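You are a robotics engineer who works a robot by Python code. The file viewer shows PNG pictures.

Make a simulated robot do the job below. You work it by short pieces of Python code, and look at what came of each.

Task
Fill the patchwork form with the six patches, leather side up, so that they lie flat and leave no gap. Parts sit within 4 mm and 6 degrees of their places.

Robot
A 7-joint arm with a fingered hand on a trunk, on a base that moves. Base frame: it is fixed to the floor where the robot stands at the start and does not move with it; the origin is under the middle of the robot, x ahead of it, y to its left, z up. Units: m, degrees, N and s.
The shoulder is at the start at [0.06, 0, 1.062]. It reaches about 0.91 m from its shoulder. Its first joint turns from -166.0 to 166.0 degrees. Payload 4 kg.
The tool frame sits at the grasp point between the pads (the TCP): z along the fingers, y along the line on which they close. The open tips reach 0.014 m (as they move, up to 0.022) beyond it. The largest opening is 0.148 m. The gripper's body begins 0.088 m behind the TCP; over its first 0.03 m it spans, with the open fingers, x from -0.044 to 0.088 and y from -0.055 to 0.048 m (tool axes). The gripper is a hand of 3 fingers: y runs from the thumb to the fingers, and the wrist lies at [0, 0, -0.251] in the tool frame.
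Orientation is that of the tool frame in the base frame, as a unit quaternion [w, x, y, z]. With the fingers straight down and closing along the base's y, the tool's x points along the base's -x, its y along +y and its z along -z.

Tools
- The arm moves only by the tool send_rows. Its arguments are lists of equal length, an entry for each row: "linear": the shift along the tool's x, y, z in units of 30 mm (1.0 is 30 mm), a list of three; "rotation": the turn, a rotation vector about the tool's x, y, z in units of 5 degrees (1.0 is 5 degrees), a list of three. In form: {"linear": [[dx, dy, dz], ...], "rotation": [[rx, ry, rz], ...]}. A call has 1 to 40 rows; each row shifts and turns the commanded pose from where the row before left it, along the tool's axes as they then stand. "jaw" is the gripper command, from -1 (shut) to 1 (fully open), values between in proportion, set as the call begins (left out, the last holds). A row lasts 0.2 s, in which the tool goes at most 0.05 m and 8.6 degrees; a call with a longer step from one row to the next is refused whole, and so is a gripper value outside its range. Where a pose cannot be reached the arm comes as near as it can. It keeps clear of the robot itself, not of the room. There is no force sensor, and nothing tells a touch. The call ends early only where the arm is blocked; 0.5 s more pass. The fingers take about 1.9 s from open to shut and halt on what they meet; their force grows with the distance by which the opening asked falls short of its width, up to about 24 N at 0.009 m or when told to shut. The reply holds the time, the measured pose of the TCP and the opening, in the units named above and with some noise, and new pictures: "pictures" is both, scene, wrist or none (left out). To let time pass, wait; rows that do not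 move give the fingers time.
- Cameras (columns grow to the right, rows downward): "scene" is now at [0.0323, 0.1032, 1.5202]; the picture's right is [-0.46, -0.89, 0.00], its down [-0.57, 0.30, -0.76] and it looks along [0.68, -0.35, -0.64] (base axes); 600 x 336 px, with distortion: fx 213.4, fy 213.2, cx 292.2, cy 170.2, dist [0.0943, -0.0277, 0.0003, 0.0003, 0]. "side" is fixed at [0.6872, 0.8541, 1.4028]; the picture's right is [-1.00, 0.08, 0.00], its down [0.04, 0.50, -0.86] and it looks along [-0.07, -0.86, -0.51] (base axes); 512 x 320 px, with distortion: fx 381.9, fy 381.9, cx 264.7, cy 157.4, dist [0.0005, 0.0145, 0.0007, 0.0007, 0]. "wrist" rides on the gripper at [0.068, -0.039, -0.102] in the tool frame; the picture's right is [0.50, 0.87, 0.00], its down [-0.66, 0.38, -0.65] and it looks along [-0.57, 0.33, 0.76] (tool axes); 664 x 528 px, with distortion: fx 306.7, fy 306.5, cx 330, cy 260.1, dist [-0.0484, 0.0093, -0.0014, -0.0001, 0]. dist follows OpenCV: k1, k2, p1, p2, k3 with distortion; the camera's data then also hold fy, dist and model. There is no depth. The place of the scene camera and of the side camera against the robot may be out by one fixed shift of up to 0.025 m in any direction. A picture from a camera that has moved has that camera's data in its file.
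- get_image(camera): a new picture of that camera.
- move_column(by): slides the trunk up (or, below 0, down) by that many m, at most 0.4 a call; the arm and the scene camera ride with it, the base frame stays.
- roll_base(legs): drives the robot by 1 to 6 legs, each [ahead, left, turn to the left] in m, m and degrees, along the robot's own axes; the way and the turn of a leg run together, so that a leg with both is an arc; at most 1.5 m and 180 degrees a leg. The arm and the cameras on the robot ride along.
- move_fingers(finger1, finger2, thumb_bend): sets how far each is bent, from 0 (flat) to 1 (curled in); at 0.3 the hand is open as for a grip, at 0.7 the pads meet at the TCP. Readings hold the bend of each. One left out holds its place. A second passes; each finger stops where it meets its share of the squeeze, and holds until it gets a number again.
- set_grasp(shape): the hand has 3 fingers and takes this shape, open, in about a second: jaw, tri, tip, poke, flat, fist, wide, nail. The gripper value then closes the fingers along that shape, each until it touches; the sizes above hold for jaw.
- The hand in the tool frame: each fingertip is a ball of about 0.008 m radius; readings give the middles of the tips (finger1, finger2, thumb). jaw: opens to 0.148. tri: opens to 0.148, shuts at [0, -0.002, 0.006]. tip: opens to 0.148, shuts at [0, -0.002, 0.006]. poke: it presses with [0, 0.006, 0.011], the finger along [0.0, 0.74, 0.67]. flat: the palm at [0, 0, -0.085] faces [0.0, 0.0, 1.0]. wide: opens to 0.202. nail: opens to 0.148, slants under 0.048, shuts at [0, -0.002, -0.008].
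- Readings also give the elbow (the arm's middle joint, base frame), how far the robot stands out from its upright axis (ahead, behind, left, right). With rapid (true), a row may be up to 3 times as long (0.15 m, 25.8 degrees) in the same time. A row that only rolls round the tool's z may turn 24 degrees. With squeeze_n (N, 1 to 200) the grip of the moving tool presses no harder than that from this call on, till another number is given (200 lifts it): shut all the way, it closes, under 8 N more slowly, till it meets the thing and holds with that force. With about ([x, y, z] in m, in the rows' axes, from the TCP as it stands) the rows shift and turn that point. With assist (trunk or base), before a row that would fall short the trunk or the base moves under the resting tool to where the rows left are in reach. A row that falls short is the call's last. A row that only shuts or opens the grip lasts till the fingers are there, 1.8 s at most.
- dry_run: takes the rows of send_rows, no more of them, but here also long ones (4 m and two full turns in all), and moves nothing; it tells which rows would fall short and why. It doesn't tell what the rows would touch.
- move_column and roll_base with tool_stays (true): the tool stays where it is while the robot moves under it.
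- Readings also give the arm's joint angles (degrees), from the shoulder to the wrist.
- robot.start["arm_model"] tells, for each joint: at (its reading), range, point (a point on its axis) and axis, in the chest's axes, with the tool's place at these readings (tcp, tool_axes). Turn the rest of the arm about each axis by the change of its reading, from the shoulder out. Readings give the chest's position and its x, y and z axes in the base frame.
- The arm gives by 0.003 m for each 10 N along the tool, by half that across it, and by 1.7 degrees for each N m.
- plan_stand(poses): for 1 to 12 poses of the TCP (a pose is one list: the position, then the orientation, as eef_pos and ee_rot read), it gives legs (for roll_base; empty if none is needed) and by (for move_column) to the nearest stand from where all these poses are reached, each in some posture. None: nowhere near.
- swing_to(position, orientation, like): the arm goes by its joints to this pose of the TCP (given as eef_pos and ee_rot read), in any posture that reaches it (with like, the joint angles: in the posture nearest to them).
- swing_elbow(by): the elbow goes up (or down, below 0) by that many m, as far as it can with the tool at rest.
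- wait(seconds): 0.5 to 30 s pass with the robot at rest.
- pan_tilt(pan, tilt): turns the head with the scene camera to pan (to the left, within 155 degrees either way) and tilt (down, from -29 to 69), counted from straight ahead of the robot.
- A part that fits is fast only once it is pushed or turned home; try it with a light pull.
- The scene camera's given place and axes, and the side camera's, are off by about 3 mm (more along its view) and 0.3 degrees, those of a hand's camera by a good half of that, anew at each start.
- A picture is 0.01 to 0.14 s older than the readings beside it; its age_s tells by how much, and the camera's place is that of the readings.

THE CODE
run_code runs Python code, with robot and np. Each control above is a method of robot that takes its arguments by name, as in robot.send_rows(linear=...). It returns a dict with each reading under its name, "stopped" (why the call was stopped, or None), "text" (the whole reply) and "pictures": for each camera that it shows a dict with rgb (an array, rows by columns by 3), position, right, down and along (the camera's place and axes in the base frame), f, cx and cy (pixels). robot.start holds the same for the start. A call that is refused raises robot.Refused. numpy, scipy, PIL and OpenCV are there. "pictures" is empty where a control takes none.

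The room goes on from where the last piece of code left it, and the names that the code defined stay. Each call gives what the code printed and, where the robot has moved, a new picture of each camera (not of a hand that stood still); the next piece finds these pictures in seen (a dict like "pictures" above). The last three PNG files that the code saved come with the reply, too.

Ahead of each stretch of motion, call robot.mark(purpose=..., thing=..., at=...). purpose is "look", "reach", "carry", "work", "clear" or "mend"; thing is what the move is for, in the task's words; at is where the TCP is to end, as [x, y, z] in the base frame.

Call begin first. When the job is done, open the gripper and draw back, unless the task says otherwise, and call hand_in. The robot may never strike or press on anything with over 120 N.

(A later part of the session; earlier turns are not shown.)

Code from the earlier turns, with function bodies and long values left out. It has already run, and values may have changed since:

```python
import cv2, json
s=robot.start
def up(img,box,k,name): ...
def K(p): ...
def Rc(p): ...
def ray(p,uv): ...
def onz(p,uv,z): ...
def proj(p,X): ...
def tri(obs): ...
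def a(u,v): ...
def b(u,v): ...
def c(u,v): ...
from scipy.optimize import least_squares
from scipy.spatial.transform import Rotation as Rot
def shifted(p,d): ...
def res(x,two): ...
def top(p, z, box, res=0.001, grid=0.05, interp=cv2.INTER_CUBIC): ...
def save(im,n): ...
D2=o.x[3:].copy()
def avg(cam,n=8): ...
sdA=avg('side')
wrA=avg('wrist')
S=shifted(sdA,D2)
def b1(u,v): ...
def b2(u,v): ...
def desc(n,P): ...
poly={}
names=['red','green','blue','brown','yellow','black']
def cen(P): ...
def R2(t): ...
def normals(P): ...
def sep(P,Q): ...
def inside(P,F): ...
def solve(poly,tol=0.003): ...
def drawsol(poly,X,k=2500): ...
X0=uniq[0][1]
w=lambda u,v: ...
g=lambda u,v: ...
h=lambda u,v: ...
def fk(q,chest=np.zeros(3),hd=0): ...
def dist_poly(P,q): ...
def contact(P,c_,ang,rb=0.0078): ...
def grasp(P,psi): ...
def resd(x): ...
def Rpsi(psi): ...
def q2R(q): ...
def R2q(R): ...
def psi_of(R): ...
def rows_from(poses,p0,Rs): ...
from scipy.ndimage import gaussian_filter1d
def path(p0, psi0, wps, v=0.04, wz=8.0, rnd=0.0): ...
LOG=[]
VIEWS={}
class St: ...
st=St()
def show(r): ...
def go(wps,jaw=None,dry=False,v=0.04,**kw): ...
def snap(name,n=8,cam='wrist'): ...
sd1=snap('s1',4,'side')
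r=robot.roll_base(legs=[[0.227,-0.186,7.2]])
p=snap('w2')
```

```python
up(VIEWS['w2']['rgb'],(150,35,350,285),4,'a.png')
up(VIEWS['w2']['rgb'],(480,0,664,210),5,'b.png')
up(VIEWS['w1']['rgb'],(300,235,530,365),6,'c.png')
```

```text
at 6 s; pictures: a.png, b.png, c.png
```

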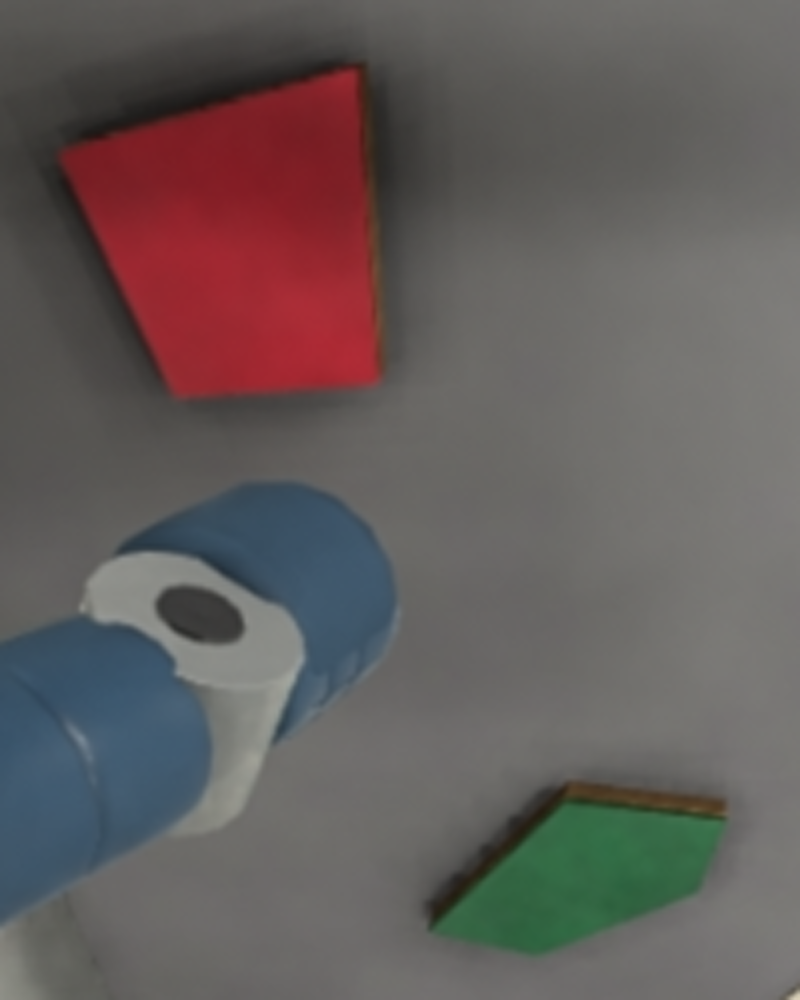

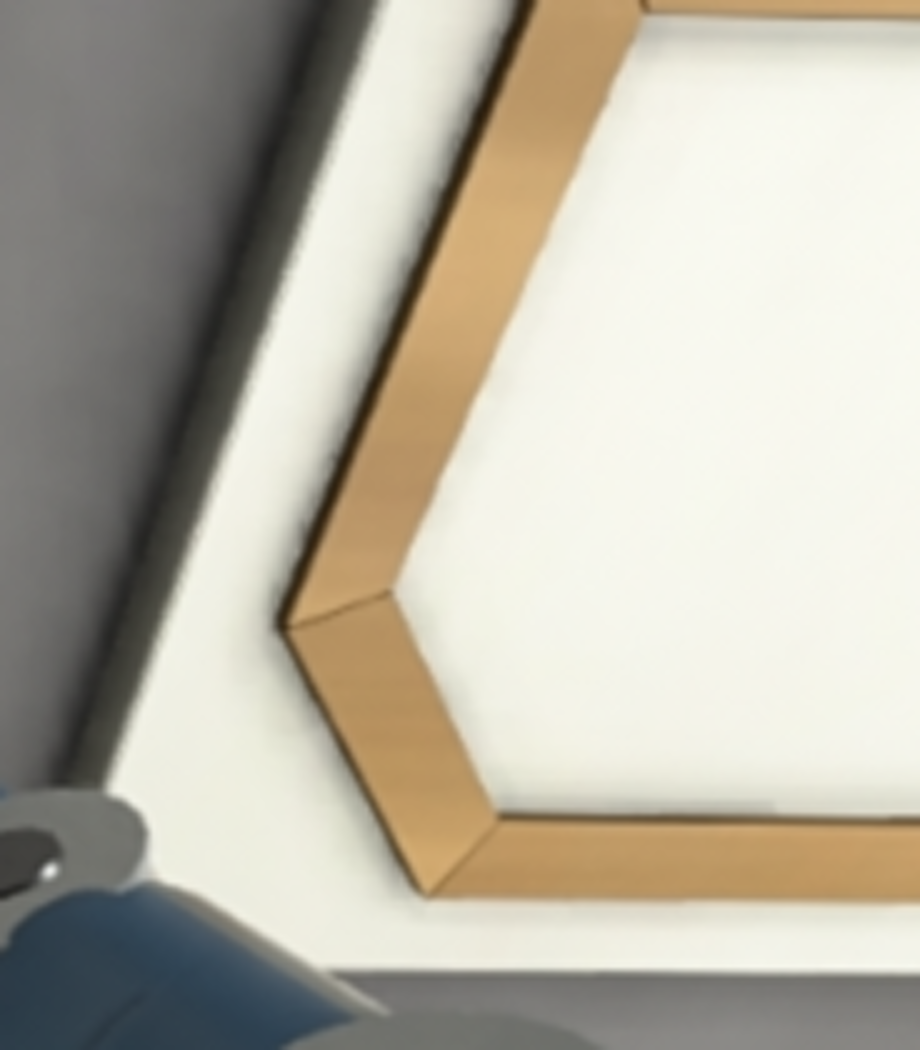

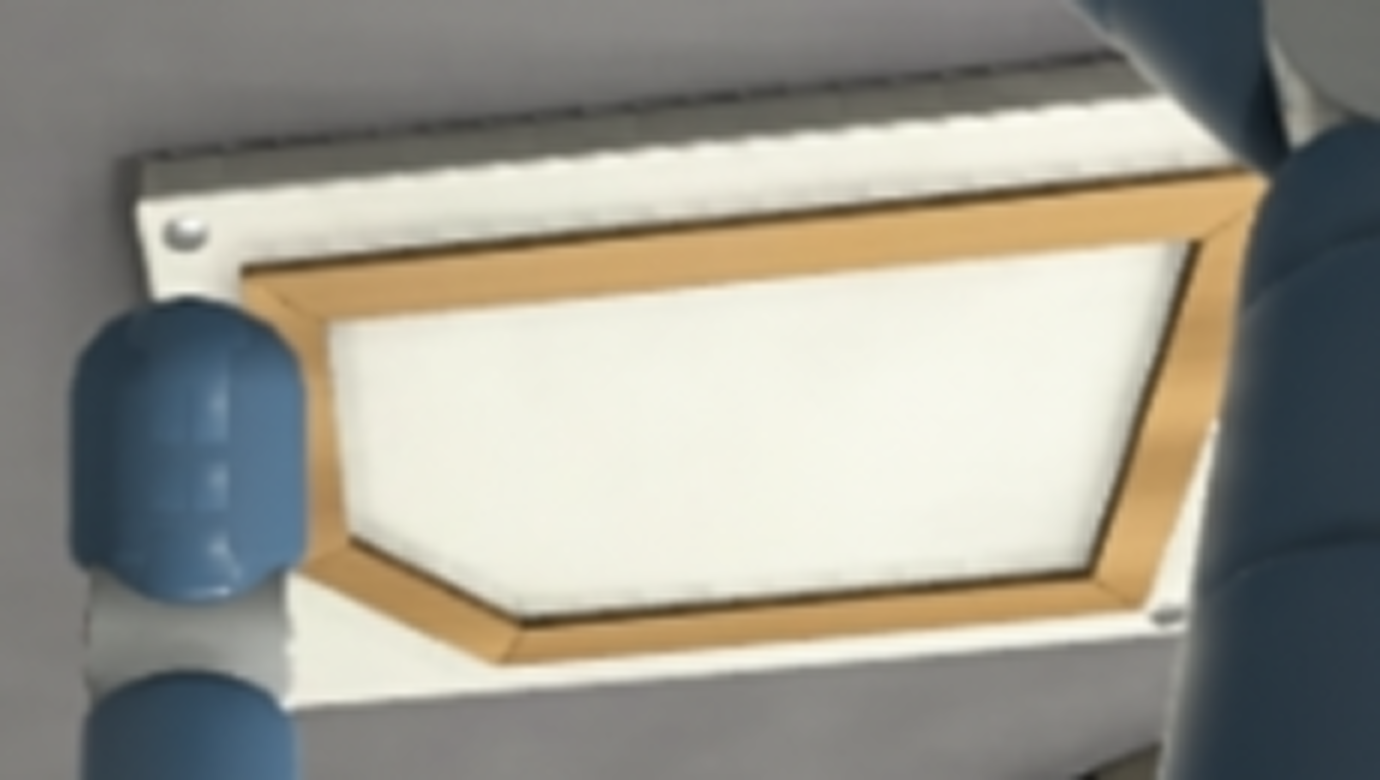

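```python
from scipy.ndimage import map_coordinates
def isclass(c_,cls):
    r,g,b=c_; m=r+g+b+1e-6
    if cls=='red': return r/m>0.52 and b>0.85*g
    if cls=='green': return g/m>0.43 and b>0.9*r
    if cls=='blue': return b/m>0.47 and g/b<0.66
    if cls=='brown': return r/m>0.46 and b<0.85*g and g/r<0.68 and m>130
    if cls=='yellow': return b/m<0.17 and g/r>0.62 and m>200
    if cls=='black': return m<260 and max(c_)-min(c_)<14
    if cls=='wood': return 0.70<g/r<0.90 and 0.40<b/r<0.68 and m>250
    if cls=='white': return m>480 and b/r>0.85
    if cls=='card': return m>400 and 0.7<b/r<0.95
def edges(p,P3,cls,sign=1,W=5,step=1.5,trim=2.5,mask=None,thr=0.6):
    # P3: Nx3 ccw; sign=1: class colour inside
    img=p['f32']; H,Wd=img.shape[:2]; out={}
    n2=normals(P3[:,:2])*sign; ts=np.arange(-W-3,W+3.01,0.25)
    for i in range(len(P3)):
        A,B=P3[i],P3[(i+1)%len(P3)]
        if min((A-p['position'])@p['along'],(B-p['position'])@p['along'])<0.02: continue
        ua,ub=proj(p,[A,B]); L=np.linalg.norm(ub-ua)
        if L<2*trim+3 or L>2000: continue
        pts=[]
        for f in np.linspace(trim/L,1-trim/L,min(80,max(3,int(L/step)))):
            X=A+(B-A)*f; u0,u1,u2=proj(p,[X,X+(B-A)*1e-3,X+np.r_[n2[i],0]*1e-4])
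            if not(3<u0[0]<Wd-4 and 3<u0[1]<H-4): continue
            if mask is not None and mask[int(u0[1]),int(u0[0])]: continue
            tg=(u1-u0)/np.linalg.norm(u1-u0); nn=np.array([tg[1],-tg[0]]); nn*=np.sign(nn@(u2-u0))
            q=u0+ts[:,None]*nn
            pr=np.stack([map_coordinates(img[...,k],[q[:,1],q[:,0]],order=1,mode='nearest') for k in range(3)],1)
            gr=np.linalg.norm(gaussian_filter1d(pr,2.0,axis=0,order=1),axis=1)*4
            for j in range(10,len(ts)-10):
                if gr[j]>9 and gr[j]>=gr[j-1] and gr[j]>gr[j+1] and isclass(pr[j-8],cls) and np.linalg.norm(pr[j+5]-pr[j-8])>22 and np.linalg.norm(pr[j-10]-pr[j-7])<22:
                    dj=0.5*(gr[j-1]-gr[j+1])/(gr[j-1]-2*gr[j]+gr[j+1]); pts.append(u0+(ts[j]+dj*0.25)*nn); break
        if len(pts)<5: continue
        pts=np.array(pts); d=ray(p,pts); n0=np.cross(A-p['position'],B-p['position']); n0/=np.linalg.norm(n0); best=None
        rng=np.random.default_rng(0)
        for _ in range(120):
            a_,b_=rng.choice(len(d),2,replace=False); nn=np.cross(d[a_],d[b_]); nn/=np.linalg.norm(nn)+1e-12
            if abs(nn@n0)<np.cos(np.radians(8)): continue
            inl=np.abs(d@nn)*p['f']<thr
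            if best is None or inl.sum()>best.sum(): best=inl
        if best is not None and best.sum()>=5: out[i]=pts[best]
    return out
def drawE(p,Es,polys=(),k=2,box=None):
    im=cv2.resize(p['rgb'],None,fx=k,fy=k,interpolation=cv2.INTER_CUBIC)
    for P3,col in polys:
        Q=np.concatenate([np.linspace(P3[i],P3[(i+1)%len(P3)],12) for i in range(len(P3))])
        if ((Q-p['position'])@p['along']).min()>0.02: cv2.polylines(im,[(((proj(p,Q)+.5)*k-.5)*16).astype(np.int32)],True,col,1,cv2.LINE_AA,4)
    for E in Es:
        for pts in E.values():
            for u in pts: cv2.circle(im,tuple((((u+.5)*k-.5)*16).astype(int)),14,(0,255,255),-1,cv2.LINE_AA,4)
    if box: im=im[box[1]*k:box[3]*k,box[0]*k:box[2]*k]
    return im
def P3(P,z): return np.c_[P,np.full(len(P),z)]
def offs(P,d):
    n=normals(P); m=np.roll(n,1,0); return P+d*(n+m)/(1+(n*m).sum(1))[:,None]
c1=lambda u,v:[300+(u+.5)/6-.5,235+(v+.5)/6-.5]
F0=onz(VIEWS['w1'],[c1(1093,577),c1(1203,241),c1(328,319),c1(350,543),c1(524,629)],0.864)[:,:2]
F0=desc('form',F0)
a2=lambda u,v:[150+(u+.5)/4-.5,35+(v+.5)/4-.5]
W2=VIEWS['w2']
G={}
G['red']=desc('red',onz(W2,[a2(381,384),a2(359,67),a2(59,154),a2(175,399)],0.858))
G['green']=desc('green',onz(W2,[a2(727,820),a2(568,799),a2(430,931),a2(538,955),a2(700,892)],0.858))
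G['blue']=poly['blue']+[-0.003,0.002];G['brown']=poly['brown']+[-0.003,0]
G['fin']=F0;G['fout']=offs(F0,0.014)
ZO=dict(red=.858,green=.858,blue=.858,brown=.858,fin=.864,fout=.864)
CL=dict(fin=('wood',-1),fout=('wood',1))
OBS={}
for vn,objs in dict(w0=['red','green','fin','fout'],w1=['red','green','blue','brown','fin','fout'],w2=['red','green','blue','fin','fout']).items():
    for n in objs:
        cls,sg=CL.get(n,(n,1)); OBS[vn,n]=edges(VIEWS[vn],P3(G[n],ZO[n]),cls,sg,W=4 if vn!='w2' else 6)
        print(vn,n,{k:len(v) for k,v in OBS[vn,n].items()})
for vn,nm,bx in(('w0','a.png',(120,270,420,420)),('w1','b.png',(140,240,540,440)),('w2','c.png',(140,0,664,370))):
    save(drawE(VIEWS[vn],[E for (v,n),E in OBS.items() if v==vn],[(P3(G[n],ZO[n]),(255,0,255)) for n in G],4 if vn=='w0' else 3,bx),nm)
```

```text
form area 14370 c [ 0.5848 -0.0469]
   v [0.6191 0.0427] ang 90.7 edge 96.8 dir -172.7
   v [0.523  0.0304] ang 90.4 edge 152.2 dir -83.1
   v [ 0.5412 -0.1207] ang 90.0 edge 64.8 dir 6.9
   v [ 0.6055 -0.1129] ang 134.5 edge 48.8 dir 52.4
   v [ 0.6353 -0.0743] ang 134.5 edge 118.1 dir 97.9
red area 2092 c [ 0.6264 -0.3578]
   v [ 0.6451 -0.3348] ang 98.9 edge 50.1 dir -178.3
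   v [ 0.595  -0.3363] ang 72.1 edge 53.9 dir -70.4
   v [ 0.6131 -0.387 ] ang 90.5 edge 41.5 dir 19.1
   v [ 0.6523 -0.3734] ang 98.5 edge 39.3 dir 100.6
green area 2086 c [ 0.7601 -0.2891]
   v [ 0.7369 -0.2581] ang 82.9 edge 37.7 dir -92.2
   v [ 0.7355 -0.2957] ang 123.6 edge 56.7 dir -35.8
   v [ 0.7815 -0.3289] ang 64.4 edge 28.2 dir 79.9
   v [ 0.7865 -0.3011] ang 135.8 edge 47.5 dir 124.1
   v [ 0.7599 -0.2618] ang 133.3 edge 23.3 dir 170.8
w0 red {0: 11, 1: 22, 2: 11, 3: 15}
w0 green {0: 11, 1: 12, 2: 8, 3: 14}
w0 fin {0: 22, 1: 51, 2: 15, 3: 11}
w0 fout {0: 28, 1: 58, 2: 20, 3: 14, 4: 13}
w1 red {0: 18, 1: 11, 3: 16}
w1 green {0: 16, 1: 12, 2: 10, 3: 15}
w1 blue {0: 16, 2: 9, 3: 7}
w1 brown {0: 26, 1: 6, 2: 17, 3: 11}
w1 fin {0: 39, 1: 80, 2: 25, 3: 21, 4: 63}
w1 fout {0: 34, 1: 77, 2: 5, 3: 24, 4: 70}
w2 red {0: 47, 1: 51, 2: 45, 3: 34}
w2 green {0: 26, 1: 30, 2: 17, 3: 28, 4: 12}
w2 blue {0: 26, 1: 10, 2: 14, 3: 18}
w2 fin {1: 17, 2: 79, 3: 34, 4: 48}
w2 fout {2: 65, 3: 40, 4: 48}
at 6 s; pictures: a.png, b.png, c.png
```

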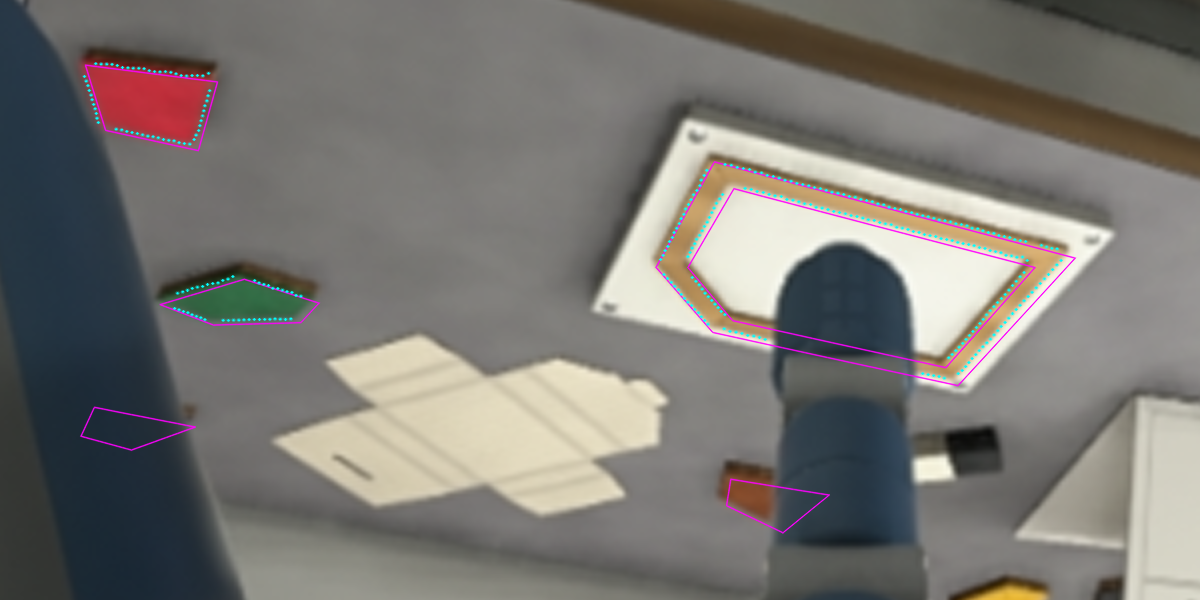

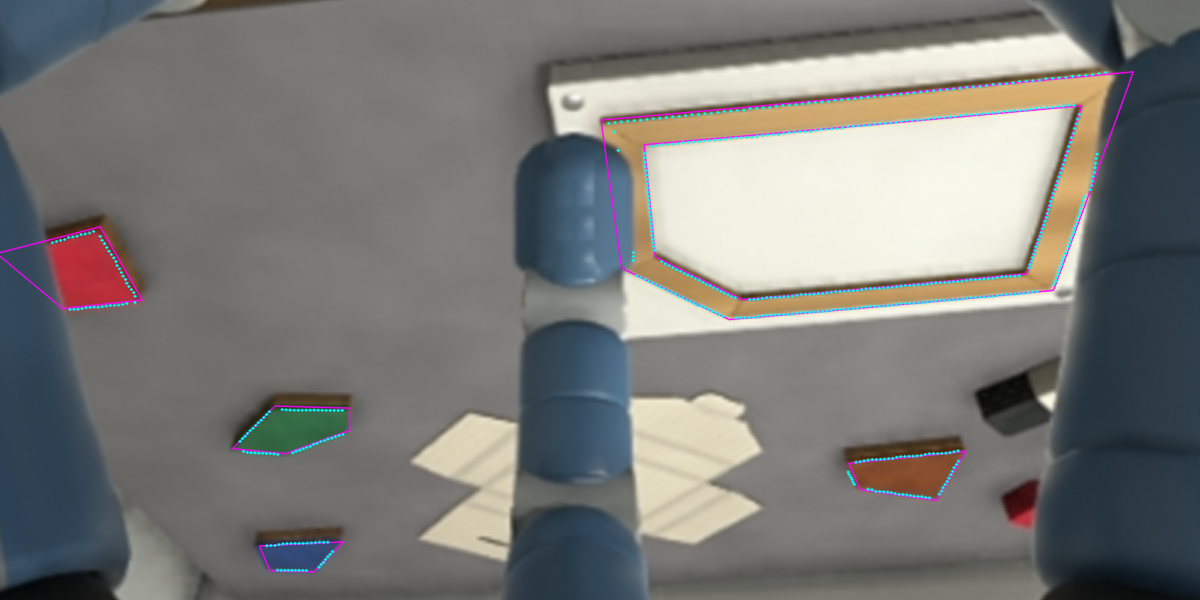

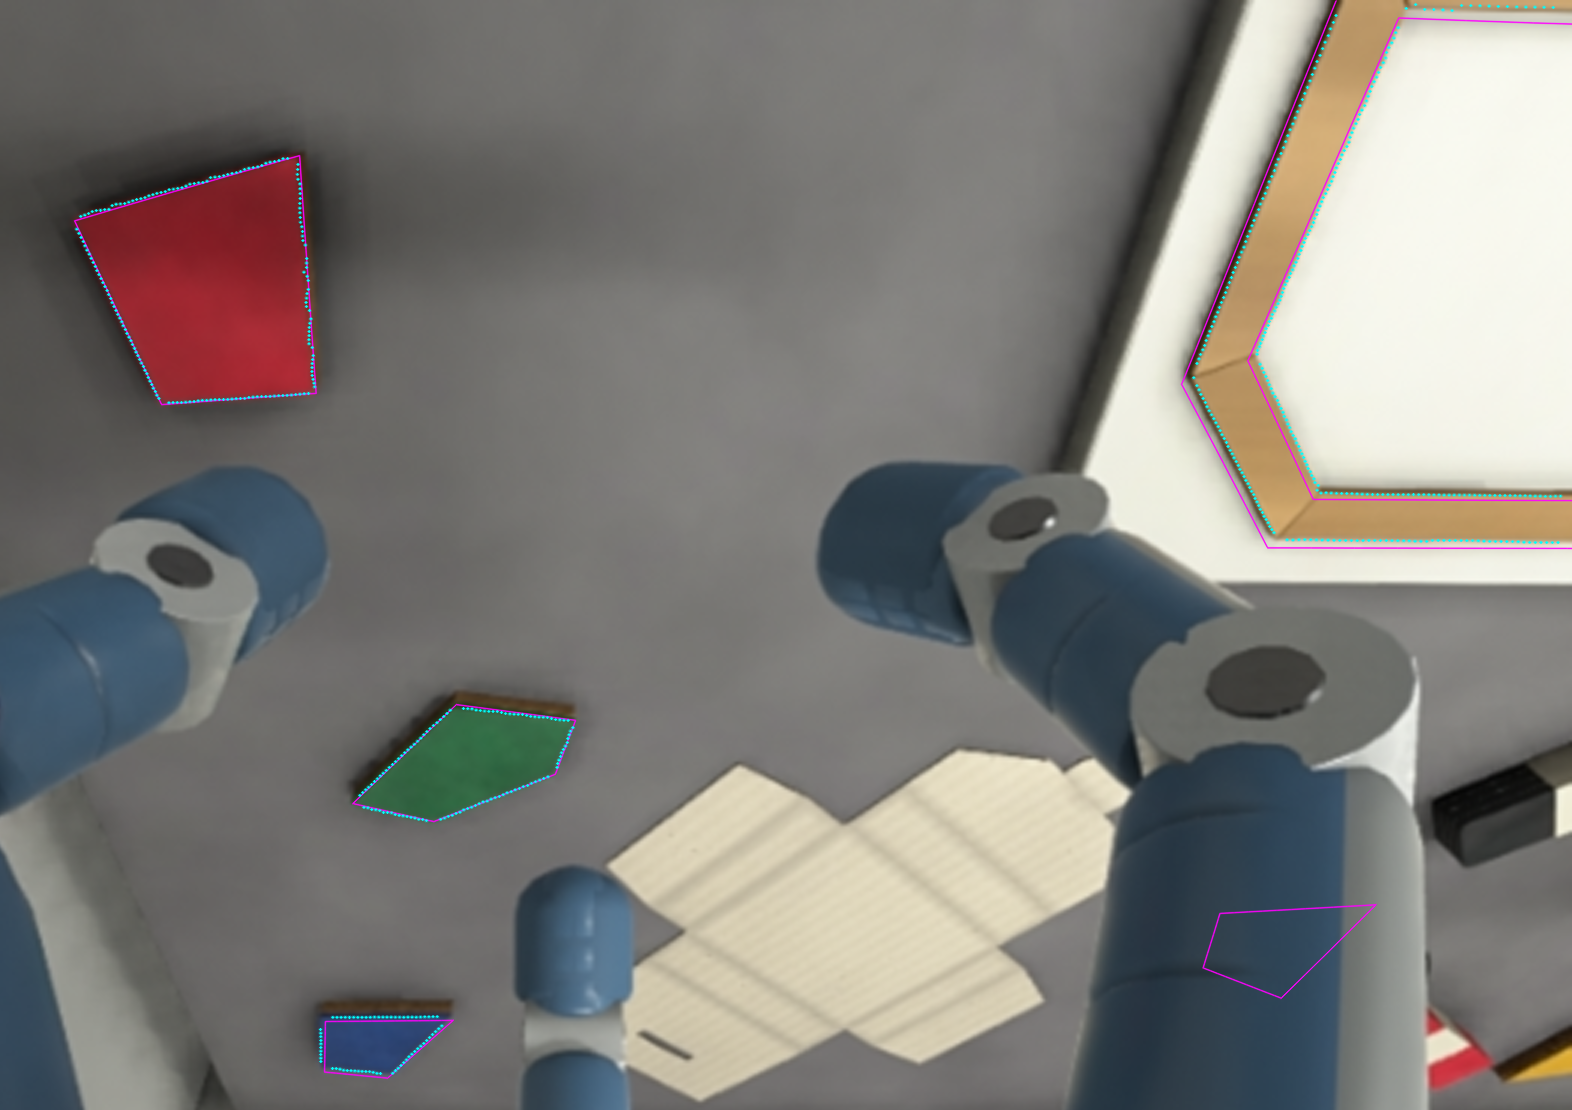

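```python
VIEWS['s0']=sdA
def compress(p,E):
    out=[]
    for i,pts in E.items():
        d=ray(p,pts)@Rc(p).T  # camera frame
        u_,s_,vt=np.linalg.svd(d,full_matrices=False); n=vt[2]
        t=d@vt[1]; m=d.mean(0)
        for sg in(-1,1):
            q=m+vt[1]*sg*t.std(); q-=n*(q@n); q/=np.linalg.norm(q); out.append((i,q,1/np.hypot(0.2,0.8/np.sqrt(len(pts)))))
    return out
PAR={};PRI={}
def addp(k,v,sig=None):
    PAR[k]=np.atleast_1d(np.array(v,float)).copy()
    if sig is not None: PRI[k]=(PAR[k].copy(),np.broadcast_to(np.array(sig,float),PAR[k].shape).copy())
def campose(vn,X=None):
    X=X or PAR; p=VIEWS[vn]
    if '_R' not in p: p['_R']=Rc(p)
    R=p['_R'].T; o=np.array(p['position'],float)
    if vn[0]=='w':
        m=X['mount']; o=o+R@m[:3]; R=R@Rot.from_rotvec(m[3:]).as_matrix()
    if 'v_'+vn not in X: return o,R
    d=X['v_'+vn]; return o+d[:3],Rot.from_rotvec(d[3:]).as_matrix()@R
def cview(vn):
    o,R=campose(vn); q=dict(VIEWS[vn]); q['position']=o; q['right'],q['down'],q['along']=R.T; return q
def geom(n,X=None):
    X=X or PAR; zt,th,pl,fh=X['h']
    if n=='fin': return P3(X['fin'].reshape(-1,2),zt+pl+fh)
    if n=='fout': return P3(offs(X['fin'].reshape(-1,2),X['fw'][0]),zt+pl+fh)
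    if n=='ffloor': return P3(X['fin'].reshape(-1,2),zt+pl)
    if n=='plate': return P3(X['plate'].reshape(-1,2),zt+pl)
    if n=='card': return P3(X['card'].reshape(-1,2),zt+0.0007)
    if '@' in n:
        b_,inst=n.split('@'); P=X[b_].reshape(-1,2); P=P-cen(P); x=X[n]
        if len(x)==3: return P3(P@R2(x[2]).T+x[:2],zt+pl+th)
        return (np.c_[P@R2(x[2]).T,np.zeros(len(P))])@Rot.from_rotvec([x[4],x[5],0]).as_matrix().T+[x[0],x[1],x[3]]
    return P3(X[n].reshape(-1,2),zt+th)
CO={}; PT=[]  # compressed edge obs; point obs (view,obj,vertex,dz-kind,uv)
def addview(vn,sig=(0.0008,)*3+(0.002,)*3,init=None):
    if 'v_'+vn not in PAR:
        addp('v_'+vn,np.zeros(6),sig)
        if init is not None: PAR['v_'+vn][:]=init
def resid(X,views=None,detail=False):
    out=[];cp={};gm={};lab=[]
    for (vn,n),L in CO.items():
        if not L or (views and vn not in views): continue
        if vn not in cp: cp[vn]=campose(vn,X)
        if n not in gm: gm[n]=geom(n,X)
        o,R=cp[vn];Pp=gm[n]-o; N=np.cross(Pp,np.roll(Pp,-1,0)); N/=np.linalg.norm(N,axis=1,keepdims=True); N=N@R; f=VIEWS[vn]['f']
        for i,q,w_ in L:
            out.append((N[i]@q)*f*(1 if detail else w_)); lab.append((vn,n,i))
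    for vn,n,i,dz,uv in PT:
        if views and vn not in views: continue
        if vn not in cp: cp[vn]=campose(vn,X)
        if n not in gm: gm[n]=geom(n,X)
        o,R=cp[vn]; Y=gm[n][i].copy()
        if dz: Y[2]=X['h'][0]
        Y=(Y-o)@R; Y/=np.linalg.norm(Y); e=(Y-uv)*VIEWS[vn]['f']*(1 if detail else 2.0); out+=list(e); lab+=[(vn,n,'p%d'%i)]*3
    return (np.array(out),lab) if detail else np.array(out)
EXTRA=[]
def BA(keys=None,views=None,verbose=True):
    keys=list(keys or PAR); sz=[len(PAR[k]) for k in keys]; x0=np.concatenate([PAR[k] for k in keys])
    def un(x):
        X=dict(PAR); j=0
        for k,n in zip(keys,sz): X[k]=x[j:j+n]*1e-3+PAR[k]; j+=n
        return X
    def f(x):
        X=un(x); r=resid(X,views); r=r/(1+(r/2.5)**2)**0.25
        return np.concatenate([r]+[(X[k]-PRI[k][0])/PRI[k][1] for k in keys if k in PRI]+[np.atleast_1d(e(X)) for e in EXTRA]+[x*1e-3])
    o=least_squares(f,np.zeros(len(x0)),diff_step=None,max_nfev=30,x_scale=1.0); PAR.update({k:v.copy() for k,v in un(o.x).items()})
    sd_=np.sqrt(np.diag(np.linalg.inv(o.jac.T@o.jac))); j=0; SD={}
    for k,n in zip(keys,sz): SD[k]=sd_[j:j+n]; j+=n
    r,lab=resid(PAR,views,True)
    if verbose: print('rms px %.2f'%r.std(),'big',[(l,round(x,1)) for l,x in zip(lab,r) if abs(x)>0.9])
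    return SD
def observe(vn,objs,W=3,mask=None):
    q=cview(vn)
    for n in objs:
        cls,sg=CL.get(n,(n.split('@')[0],1)); OBS[vn,n]=edges(q,geom(n),cls,sg,W=W,mask=mask); CO[vn,n]=compress(q,OBS[vn,n])
def addpt(vn,n,i,uv,dz=0):
    p=VIEWS[vn]; PT.append((vn,n,i,dz,ray(p,[uv])[0]@Rc(p).T))
def look(vn,name,k=2,box=None,objs=None):
    q=cview(vn); ob=objs or [n for (v,n) in OBS if v==vn]
    save(drawE(q,[OBS[v,n] for (v,n) in OBS if v==vn],[(geom(n),(255,0,255)) for n in ob],k,box),name)
CL['plate']=('white',1)
addp('mount',np.zeros(6),(0.0015,)*3+(0.003,)*3); addp('h',[0.85,0.008,0.012,0.003],[0.02,0.002,0.003,0.001]); addp('fw',0.014)
for n in ['red','green','blue','brown','fin']: addp(n,G[n].ravel(),0.03)
for n in ['yellow','black']: addp(n,(poly[n]+[-0.003,0.003]).ravel(),0.03)
addp('plate',desc('plate',onz(VIEWS['w0'],[c(516,147),c(445,293),c(723,353),c(835,236)],0.857)).ravel(),0.03)
for vn in('w0','w1','w2'): addview(vn)
addview('s0',(0.02,)*3+(0.005,)*3,np.r_[D2,0,0,0])
for k,E in OBS.items(): CO[k]=compress(VIEWS[k[0]],E)
BA()
for n in ['red','blue','brown','yellow','black']:
    pass
for i,uv in enumerate([b2(950,594),b2(1243,562),b2(1140,342),b2(965,360),b2(888,422)]): pass
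sp=[b2(950,594),b2(1243,562),b2(1140,342),b2(965,360),b2(888,422)]
for i,uv in enumerate(sp): addpt('s0','fin',i,uv)
for i,uv in enumerate([b1(578,200),b1(557,95),b1(450,122),b1(378,210)]): addpt('s0','brown',i,uv)
BA(); PT.clear()
for n in('yellow','black'):
    PAR[n]=onz(cview('s0'),proj(S,P3(poly[n],0.853)),PAR['h'][:2].sum())[:,:2].ravel()
print(PAR['h'],PAR['v_s0'],PAR['mount'])
observe('s0',['fin','fout','plate','red','blue','brown','yellow','black'],2)
for vn in('w0','w1','w2'): observe(vn,['plate'],4)
SD=BA(); print({k:(PAR[k]*1e3).round(1).tolist() for k in PAR if k[0] in 'vmh' or k=='fw'},SD['h'])
look('s0','a.png',5,(120,100,330,300))
```

```text
plate area 32863 c [ 0.581  -0.0409]
   v [ 0.5155 -0.1557] ang 88.9 edge 159.3 dir 7.7
   v [ 0.6733 -0.1344] ang 89.6 edge 208.4 dir 98.1
   v [0.6441 0.072 ] ang 91.5 edge 153.9 dir -173.4
   v [0.4912 0.0544] ang 90.0 edge 211.4 dir -83.4
rms px 0.49 big [(('w1', 'fout', 2), np.float64(-3.6)), (('w1', 'fout', 2), np.float64(-3.6))]
rms px 0.46 big [(('w1', 'fout', 2), np.float64(-3.7)), (('w1', 'fout', 2), np.float64(-3.6))]
[0.85108176 0.00796085 0.01211162 0.00301248] [-0.01757183  0.00880886 -0.00448611  0.0011684  -0.0002614   0.00276634] [-0.0003152   0.00056164  0.00045952 -0.00221504  0.00148992  0.00204546]
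rms px 0.45 big [(('w1', 'fout', 2), np.float64(-3.6)), (('w1', 'fout', 2), np.float64(-3.7)), (('s0', 'fout', 4), np.float64(-1.1)), (('w0', 'plate', 2), np.float64(1.0)), (('w1', 'plate', 0), np.float64(-1.1)), (('w1', 'plate', 2), np.float64(-1.4))]
{'mount': [-0.5, 0.7, 0.5, -2.1, 1.4, 0.0], 'h': [850.6, 8.6, 10.8, 4.4], 'fw': [13.0], 'v_w0': [0.2, 0.5, 0.4, 0.1, -1.2, 1.4], 'v_w1': [-0.5, -0.5, -0.6, 1.5, -0.1, 0.2], 'v_w2': [0.3, 0.0, 0.1, -0.5, 0.2, -1.3], 'v_s0': [-11.3, 2.3, -9.0, 0.5, 4.4, -2.1]} [2.41127185 1.66296809 1.68086063 0.25620079]
at 6 s; pictures: a.png
```

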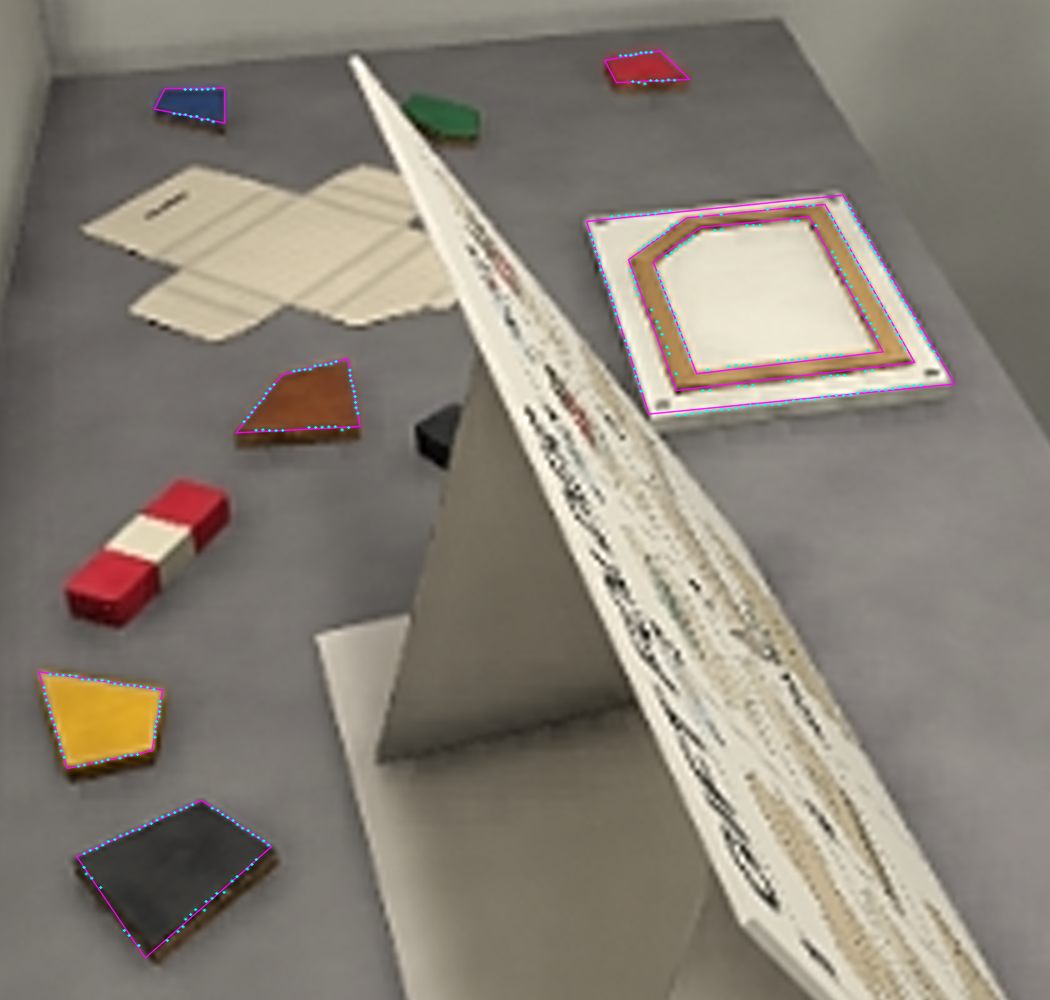

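```python
CO['w1','fout']=[x for x in CO['w1','fout'] if x[0]!=2]
SD=BA(); print(PAR['h'],PAR['fw'])
def shp(n): 
    P=PAR[n].reshape(-1,2); return P-cen(P)
def place(n,x): return shp(n)@R2(x[2]).T+x[:2]
from scipy.optimize import minimize
def gaps(X):
    F=PAR['fin'].reshape(-1,2); Q={n:place(n,X[n]) for n in names}; g={}
    for i,n in enumerate(names):
        for j,d in enumerate(inside(Q[n],F)):
            if d<0.008: g[n,'f%d'%j]=d
        for m in names[i+1:]:
            d=sep(Q[n],Q[m])
            if d<0.008: g[n,m]=d
    return g
def tile(X,fixed=(),k=0.0006):
    F=PAR['fin'].reshape(-1,2); fr=[n for n in names if n not in fixed]; SHP={n:shp(n) for n in names}; nF=normals(F)
    def un(x):
        Y=dict(X)
        for i,n in enumerate(fr): Y[n]=X[n]+x[3*i:3*i+3]*[1e-3,1e-3,0.03]
        return Y
    def f(x):
        Y=un(x);Q={n:SHP[n]@R2(Y[n][2]).T+Y[n][:2] for n in names};c_=0
        for i,n in enumerate(names):
            if n in fr: c_+=np.exp(((Q[n][None]-F[:,None])*nF[:,None]).sum(-1)/k).sum()
            for m in names[i+1:]:
                if n in fr or m in fr: c_+=2*np.exp(-sep(Q[n],Q[m])/k)
        return np.log(c_)
    o=minimize(f,np.zeros(3*len(fr)),method='BFGS'); o=minimize(f,o.x,method='Powell',options=dict(maxfev=6000)); return un(o.x)
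for n in names+['fin']: desc(n,PAR[n].reshape(-1,2))
SLOT={n:X0[i]+[-0.002,0.004,0] for i,n in enumerate(names)}
SLOT['red'][2]=np.radians(-102)
SLOT=tile(SLOT,k=0.0015);SLOT=tile(SLOT)
print({n:(x[:2].round(4).tolist(),round(np.degrees(x[2]),1)) for n,x in SLOT.items()}); print({k:round(v*1e3,1) for k,v in gaps(SLOT).items()})
def curpoly(): 
    d={n:PAR[n].reshape(-1,2) for n in names}; d['form']=PAR['fin'].reshape(-1,2); return d
save(drawsol(curpoly(),[SLOT[n] for n in names],5000),'a.png')
def listgr(n,P=None,step=5):
    P=PAR[n].reshape(-1,2) if P is None else P
    for psi in range(0,120,step):
        c_,cs,cost=grasp(P,psi)
        if cost<0.1 and min(k[2] for k in cs)>0.002: print('  ',psi,((c_-cen(P))*1000).round(1),'r %.1f'%(cs[0][0]*1e3),'mis',[round(k[1]) for k in cs],'corner',[round(k[2]*1e3) for k in cs],'edge',[k[3] for k in cs])
listgr('red')
```

```text
rms px 0.28 big [(('s0', 'fout', 4), np.float64(-1.1)), (('w0', 'plate', 2), np.float64(1.0)), (('w1', 'plate', 0), np.float64(-1.2)), (('w1', 'plate', 2), np.float64(-1.4))]
[0.8506848  0.00855517 0.0107671  0.00439843] [0.01309478]
red area 2071 c [ 0.6276 -0.3582]
   v [ 0.6464 -0.3352] ang 98.5 edge 49.9 dir -178.2
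   v [ 0.5965 -0.3368] ang 72.7 edge 53.4 dir -70.8
   v [ 0.614  -0.3873] ang 89.8 edge 41.7 dir 19.4
   v [ 0.6533 -0.3734] ang 99.1 edge 38.8 dir 100.3
green area 2069 c [ 0.7617 -0.2899]
   v [ 0.7385 -0.2586] ang 80.7 edge 38.3 dir -91.2
   v [ 0.7377 -0.2968] ang 125.0 edge 56.2 dir -36.1
   v [ 0.7831 -0.33  ] ang 63.0 edge 29.0 dir 80.8
   v [ 0.7878 -0.3014] ang 136.4 edge 46.8 dir 124.5
   v [ 0.7613 -0.2628] ang 134.9 edge 23.1 dir 169.5
blue area 1926 c [ 0.9284 -0.3254]
   v [ 0.9022 -0.2906] ang 54.6 edge 56.4 dir -82.0
   v [ 0.91   -0.3464] ang 101.0 edge 40.1 dir -3.0
   v [ 0.9501 -0.3485] ang 89.4 edge 32.5 dir 87.6
   v [ 0.9514 -0.316 ] ang 114.9 edge 55.5 dir 152.7
brown area 2624 c [0.8157 0.0383]
   v [0.7868 0.0665] ang 80.3 edge 64.5 dir -79.6
   v [0.7984 0.0031] ang 77.9 edge 34.8 dir 22.4
   v [0.8306 0.0164] ang 130.3 edge 53.5 dir 72.1
   v [0.847  0.0673] ang 71.4 edge 60.2 dir -179.3
yellow area 1874 c [0.8719 0.2663]
   v [0.8812 0.2928] ang 99.4 edge 31.7 dir -167.2
   v [0.8502 0.2858] ang 100.1 edge 35.0 dir -87.3
   v [0.8519 0.2509] ang 108.8 edge 54.8 dir -16.1
   v [0.9045 0.2357] ang 51.7 edge 61.7 dir 112.2
black area 2596 c [0.832 0.345]
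   v [0.835  0.3875] ang 72.1 edge 60.7 dir -127.9
   v [0.7977 0.3396] ang 93.3 edge 38.9 dir -41.2
   v [0.8269 0.314 ] ang 108.0 edge 48.1 dir 30.8
   v [0.8682 0.3387] ang 86.6 edge 59.1 dir 124.2
fin area 14434 c [ 0.5843 -0.0478]
   v [0.6189 0.042 ] ang 90.1 edge 98.6 dir -172.3
   v [0.5212 0.0288] ang 90.1 edge 151.6 dir -82.4
   v [ 0.5412 -0.1215] ang 90.3 edge 64.8 dir 7.3
   v [ 0.6054 -0.1133] ang 134.8 edge 48.3 dir 52.5
   v [ 0.6349 -0.075 ] ang 134.7 edge 118.0 dir 97.8
{'red': ([0.5488, 0.01], np.float64(-102.1)), 'green': ([0.6054, -0.0841], np.float64(-72.7)), 'blue': ([0.5625, -0.0928], np.float64(-81.5)), 'brown': ([0.5547, -0.0414], np.float64(-3.1)), 'yellow': ([0.6019, -0.0414], np.float64(263.9)), 'black': ([0.5977, 0.0092], np.float64(228.9))}
{('red', 'f0'): np.float64(0.8), ('red', 'f1'): np.float64(1.0), ('red', 'brown'): np.float64(1.3), ('red', 'black'): np.float64(1.0), ('green', 'f2'): np.float64(1.0), ('green', 'f3'): np.float64(1.1), ('green', 'f4'): np.float64(1.3), ('green', 'blue'): np.float64(1.2), ('green', 'yellow'): np.float64(1.1), ('blue', 'f1'): np.float64(1.0), ('blue', 'f2'): np.float64(1.1), ('blue', 'brown'): np.float64(1.7), ('blue', 'yellow'): np.float64(1.4), ('brown', 'f1'): np.float64(1.0), ('brown', 'yellow'): np.float64(1.2), ('brown', 'black'): np.float64(2.4), ('yellow', 'f4'): np.float64(1.9), ('yellow', 'black'): np.float64(1.0), ('black', 'f0'): np.float64(1.1), ('black', 'f4'): np.float64(0.5)}
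   35 [2.5 0.7] r 32.6 mis [14, 27, -16] corner [22, 4, 9] edge [1, 0, 2]
   40 [ 3.1 -0.2] r 32.4 mis [9, 22, -21] corner [26, 6, 6] edge [1, 0, 2]
   45 [ 3.8 -1.1] r 32.4 mis [4, 17, -26] corner [24, 8, 3] edge [1, 0, 2]
   75 [ 2.  -2.7] r 33.4 mis [-26, -13, 25] corner [6, 23, 3] edge [1, 0, 3]
   80 [ 0.5 -2.1] r 33.6 mis [-31, -18, 20] corner [4, 19, 6] edge [1, 0, 3]
   85 [-1.  -1.6] r 34.1 mis [-36, -23, 15] corner [3, 15, 10] edge [1, 0, 3]
at 6 s; pictures: a.png
```

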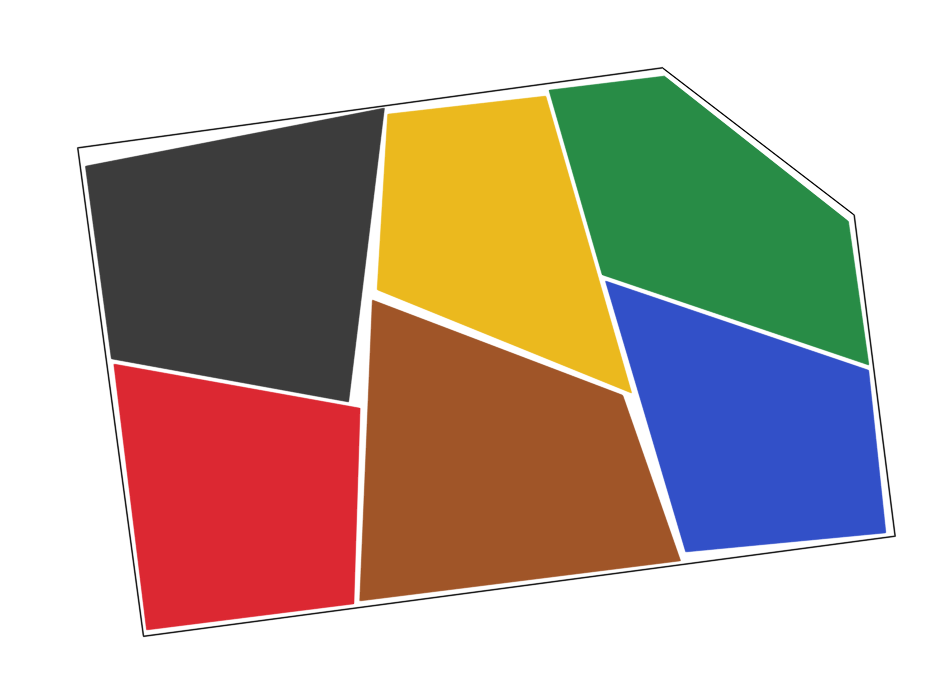

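```python
psi=-81
c_,cs,_=grasp(PAR['red'].reshape(-1,2),psi); print(c_,cs)
robot.mark(purpose="reach",thing="red patch",at=[float(c_[0]),float(c_[1]),0.866])
r=go([([c_[0],c_[1],0.895],psi)],jaw=-0.08)
p=snap('w3'); addview('w3')
def tipoverlay(vn,name,k=3,box=(100,60,560,400),tips=None):
    q=cview(vn); p=VIEWS[vn]; r=p['r']
    # tool pose from the given camera pose
    Rt=Rc(p).T@RCT.T; tp=np.array(p['position'])-Rt@CT
    im=cv2.resize(p['rgb'],None,fx=k,fy=k,interpolation=cv2.INTER_CUBIC)
    for t_ in (tips if tips is not None else r['fingertips']):
        X=tp+Rt@np.array(t_); v=X-q['position']; v/=np.linalg.norm(v); e1=np.cross(v,[0,0,1]);e1/=np.linalg.norm(e1);e2=np.cross(v,e1); th=np.linspace(0,6.283,60)
        cv2.polylines(im,[(((proj(q,X+0.008*(np.outer(np.cos(th),e1)+np.outer(np.sin(th),e2)))+.5)*k-.5)*16).astype(np.int32)],True,(255,255,0),1,cv2.LINE_AA,4)
    save(im[box[1]*k:box[3]*k,box[0]*k:box[2]*k],name)
# camera in tool frame, averaged over the views
Rs=[q2R(VIEWS[v]['r']['ee_rot']).T@Rc(VIEWS[v]).T for v in('w0','w1','w2','w3')]
RCT=Rot.from_matrix(Rs).mean().as_matrix(); CT=np.array([0.068,-0.039,-0.102]); print(RCT.round(4))
for v in('w0','w1','w2','w3'):
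    rr=VIEWS[v]['r']; print(v,(q2R(rr['ee_rot']).T@(VIEWS[v]['position']-rr['eef_pos'])).round(4),np.degrees(Rot.from_matrix(RCT@(q2R(rr['ee_rot']).T@Rc(VIEWS[v]).T).T).as_rotvec()).round(2))
observe('w3',['red'],8); SD=BA(); observe('w3',['red'],3); SD=BA()
print({k:(PAR[k]*1e3).round(1).tolist() for k in PAR if k[0] in 'vmh' or k=='fw'})
tipoverlay('w3','a.png')
```

```text
[ 0.62928471 -0.35781073] [(0.03238391732249705, np.float64(22.84573316403836), np.float64(0.005225607536509835), 0), (0.03238391732249692, np.float64(-19.59514655914172), np.float64(0.006628463421003253), 2), (0.032383917322497055, np.float64(10.156431320614415), np.float64(0.024882794020167864), 1)]
t 8.9 stop None pos [0.6268, -0.3571, 0.8974] psi -81.24 z [-4.0e-04  5.6e-03 -1.0e+00] gap 0.0677 bend [0.52, 0.52, 0.52] 
  q [5.5, 36.6, -38.0, 122.4, 40.9, 34.6, -74.8] base [0.2393, -0.1719, 7.4] chest [0.2391, -0.1749, 1.1464] elbow [0.5234, -0.1833, 1.4027]
  rows 10 meas-cmd mm [-2.5  0.7  2.4]
[[ 5.001e-01 -6.559e-01 -5.655e-01]
 [ 8.660e-01  3.785e-01  3.269e-01]
 [-4.000e-04 -6.532e-01  7.572e-01]]
w0 [ 0.0681 -0.0395 -0.1007] [ 0.05 -0.05 -0.01]
w1 [ 0.069  -0.0388 -0.1037] [-0.07  0.16 -0.03]
w2 [ 0.0669 -0.0397 -0.1023] [ 0.02 -0.08 -0.06]
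w3 [ 0.0656 -0.0378 -0.1008] [ 0.   -0.03  0.1 ]
rms px 0.27 big [(('s0', 'fout', 4), np.float64(-1.1)), (('w0', 'plate', 2), np.float64(1.0)), (('w1', 'plate', 0), np.float64(-1.2)), (('w1', 'plate', 2), np.float64(-1.4))]
rms px 0.27 big [(('s0', 'fout', 4), np.float64(-1.1)), (('w0', 'plate', 2), np.float64(1.0)), (('w1', 'plate', 0), np.float64(-1.2)), (('w1', 'plate', 2), np.float64(-1.4))]
{'mount': [-0.7, 0.5, 0.4, -2.4, 1.3, -0.1], 'h': [850.5, 8.6, 10.8, 4.4], 'fw': [13.1], 'v_w0': [0.1, 0.5, 0.4, 0.1, -1.1, 1.5], 'v_w1': [-0.4, -0.4, -0.6, 1.4, 0.0, 0.1], 'v_w2': [0.4, -0.1, 0.1, -0.4, -0.0, -1.1], 'v_s0': [-11.5, 2.5, -8.8, 0.6, 4.6, -1.9], 'v_w3': [-0.1, 0.1, 0.2, -0.2, 0.0, -0.1]}
at 9 s; pictures: scene, wrist, side, a.png
```

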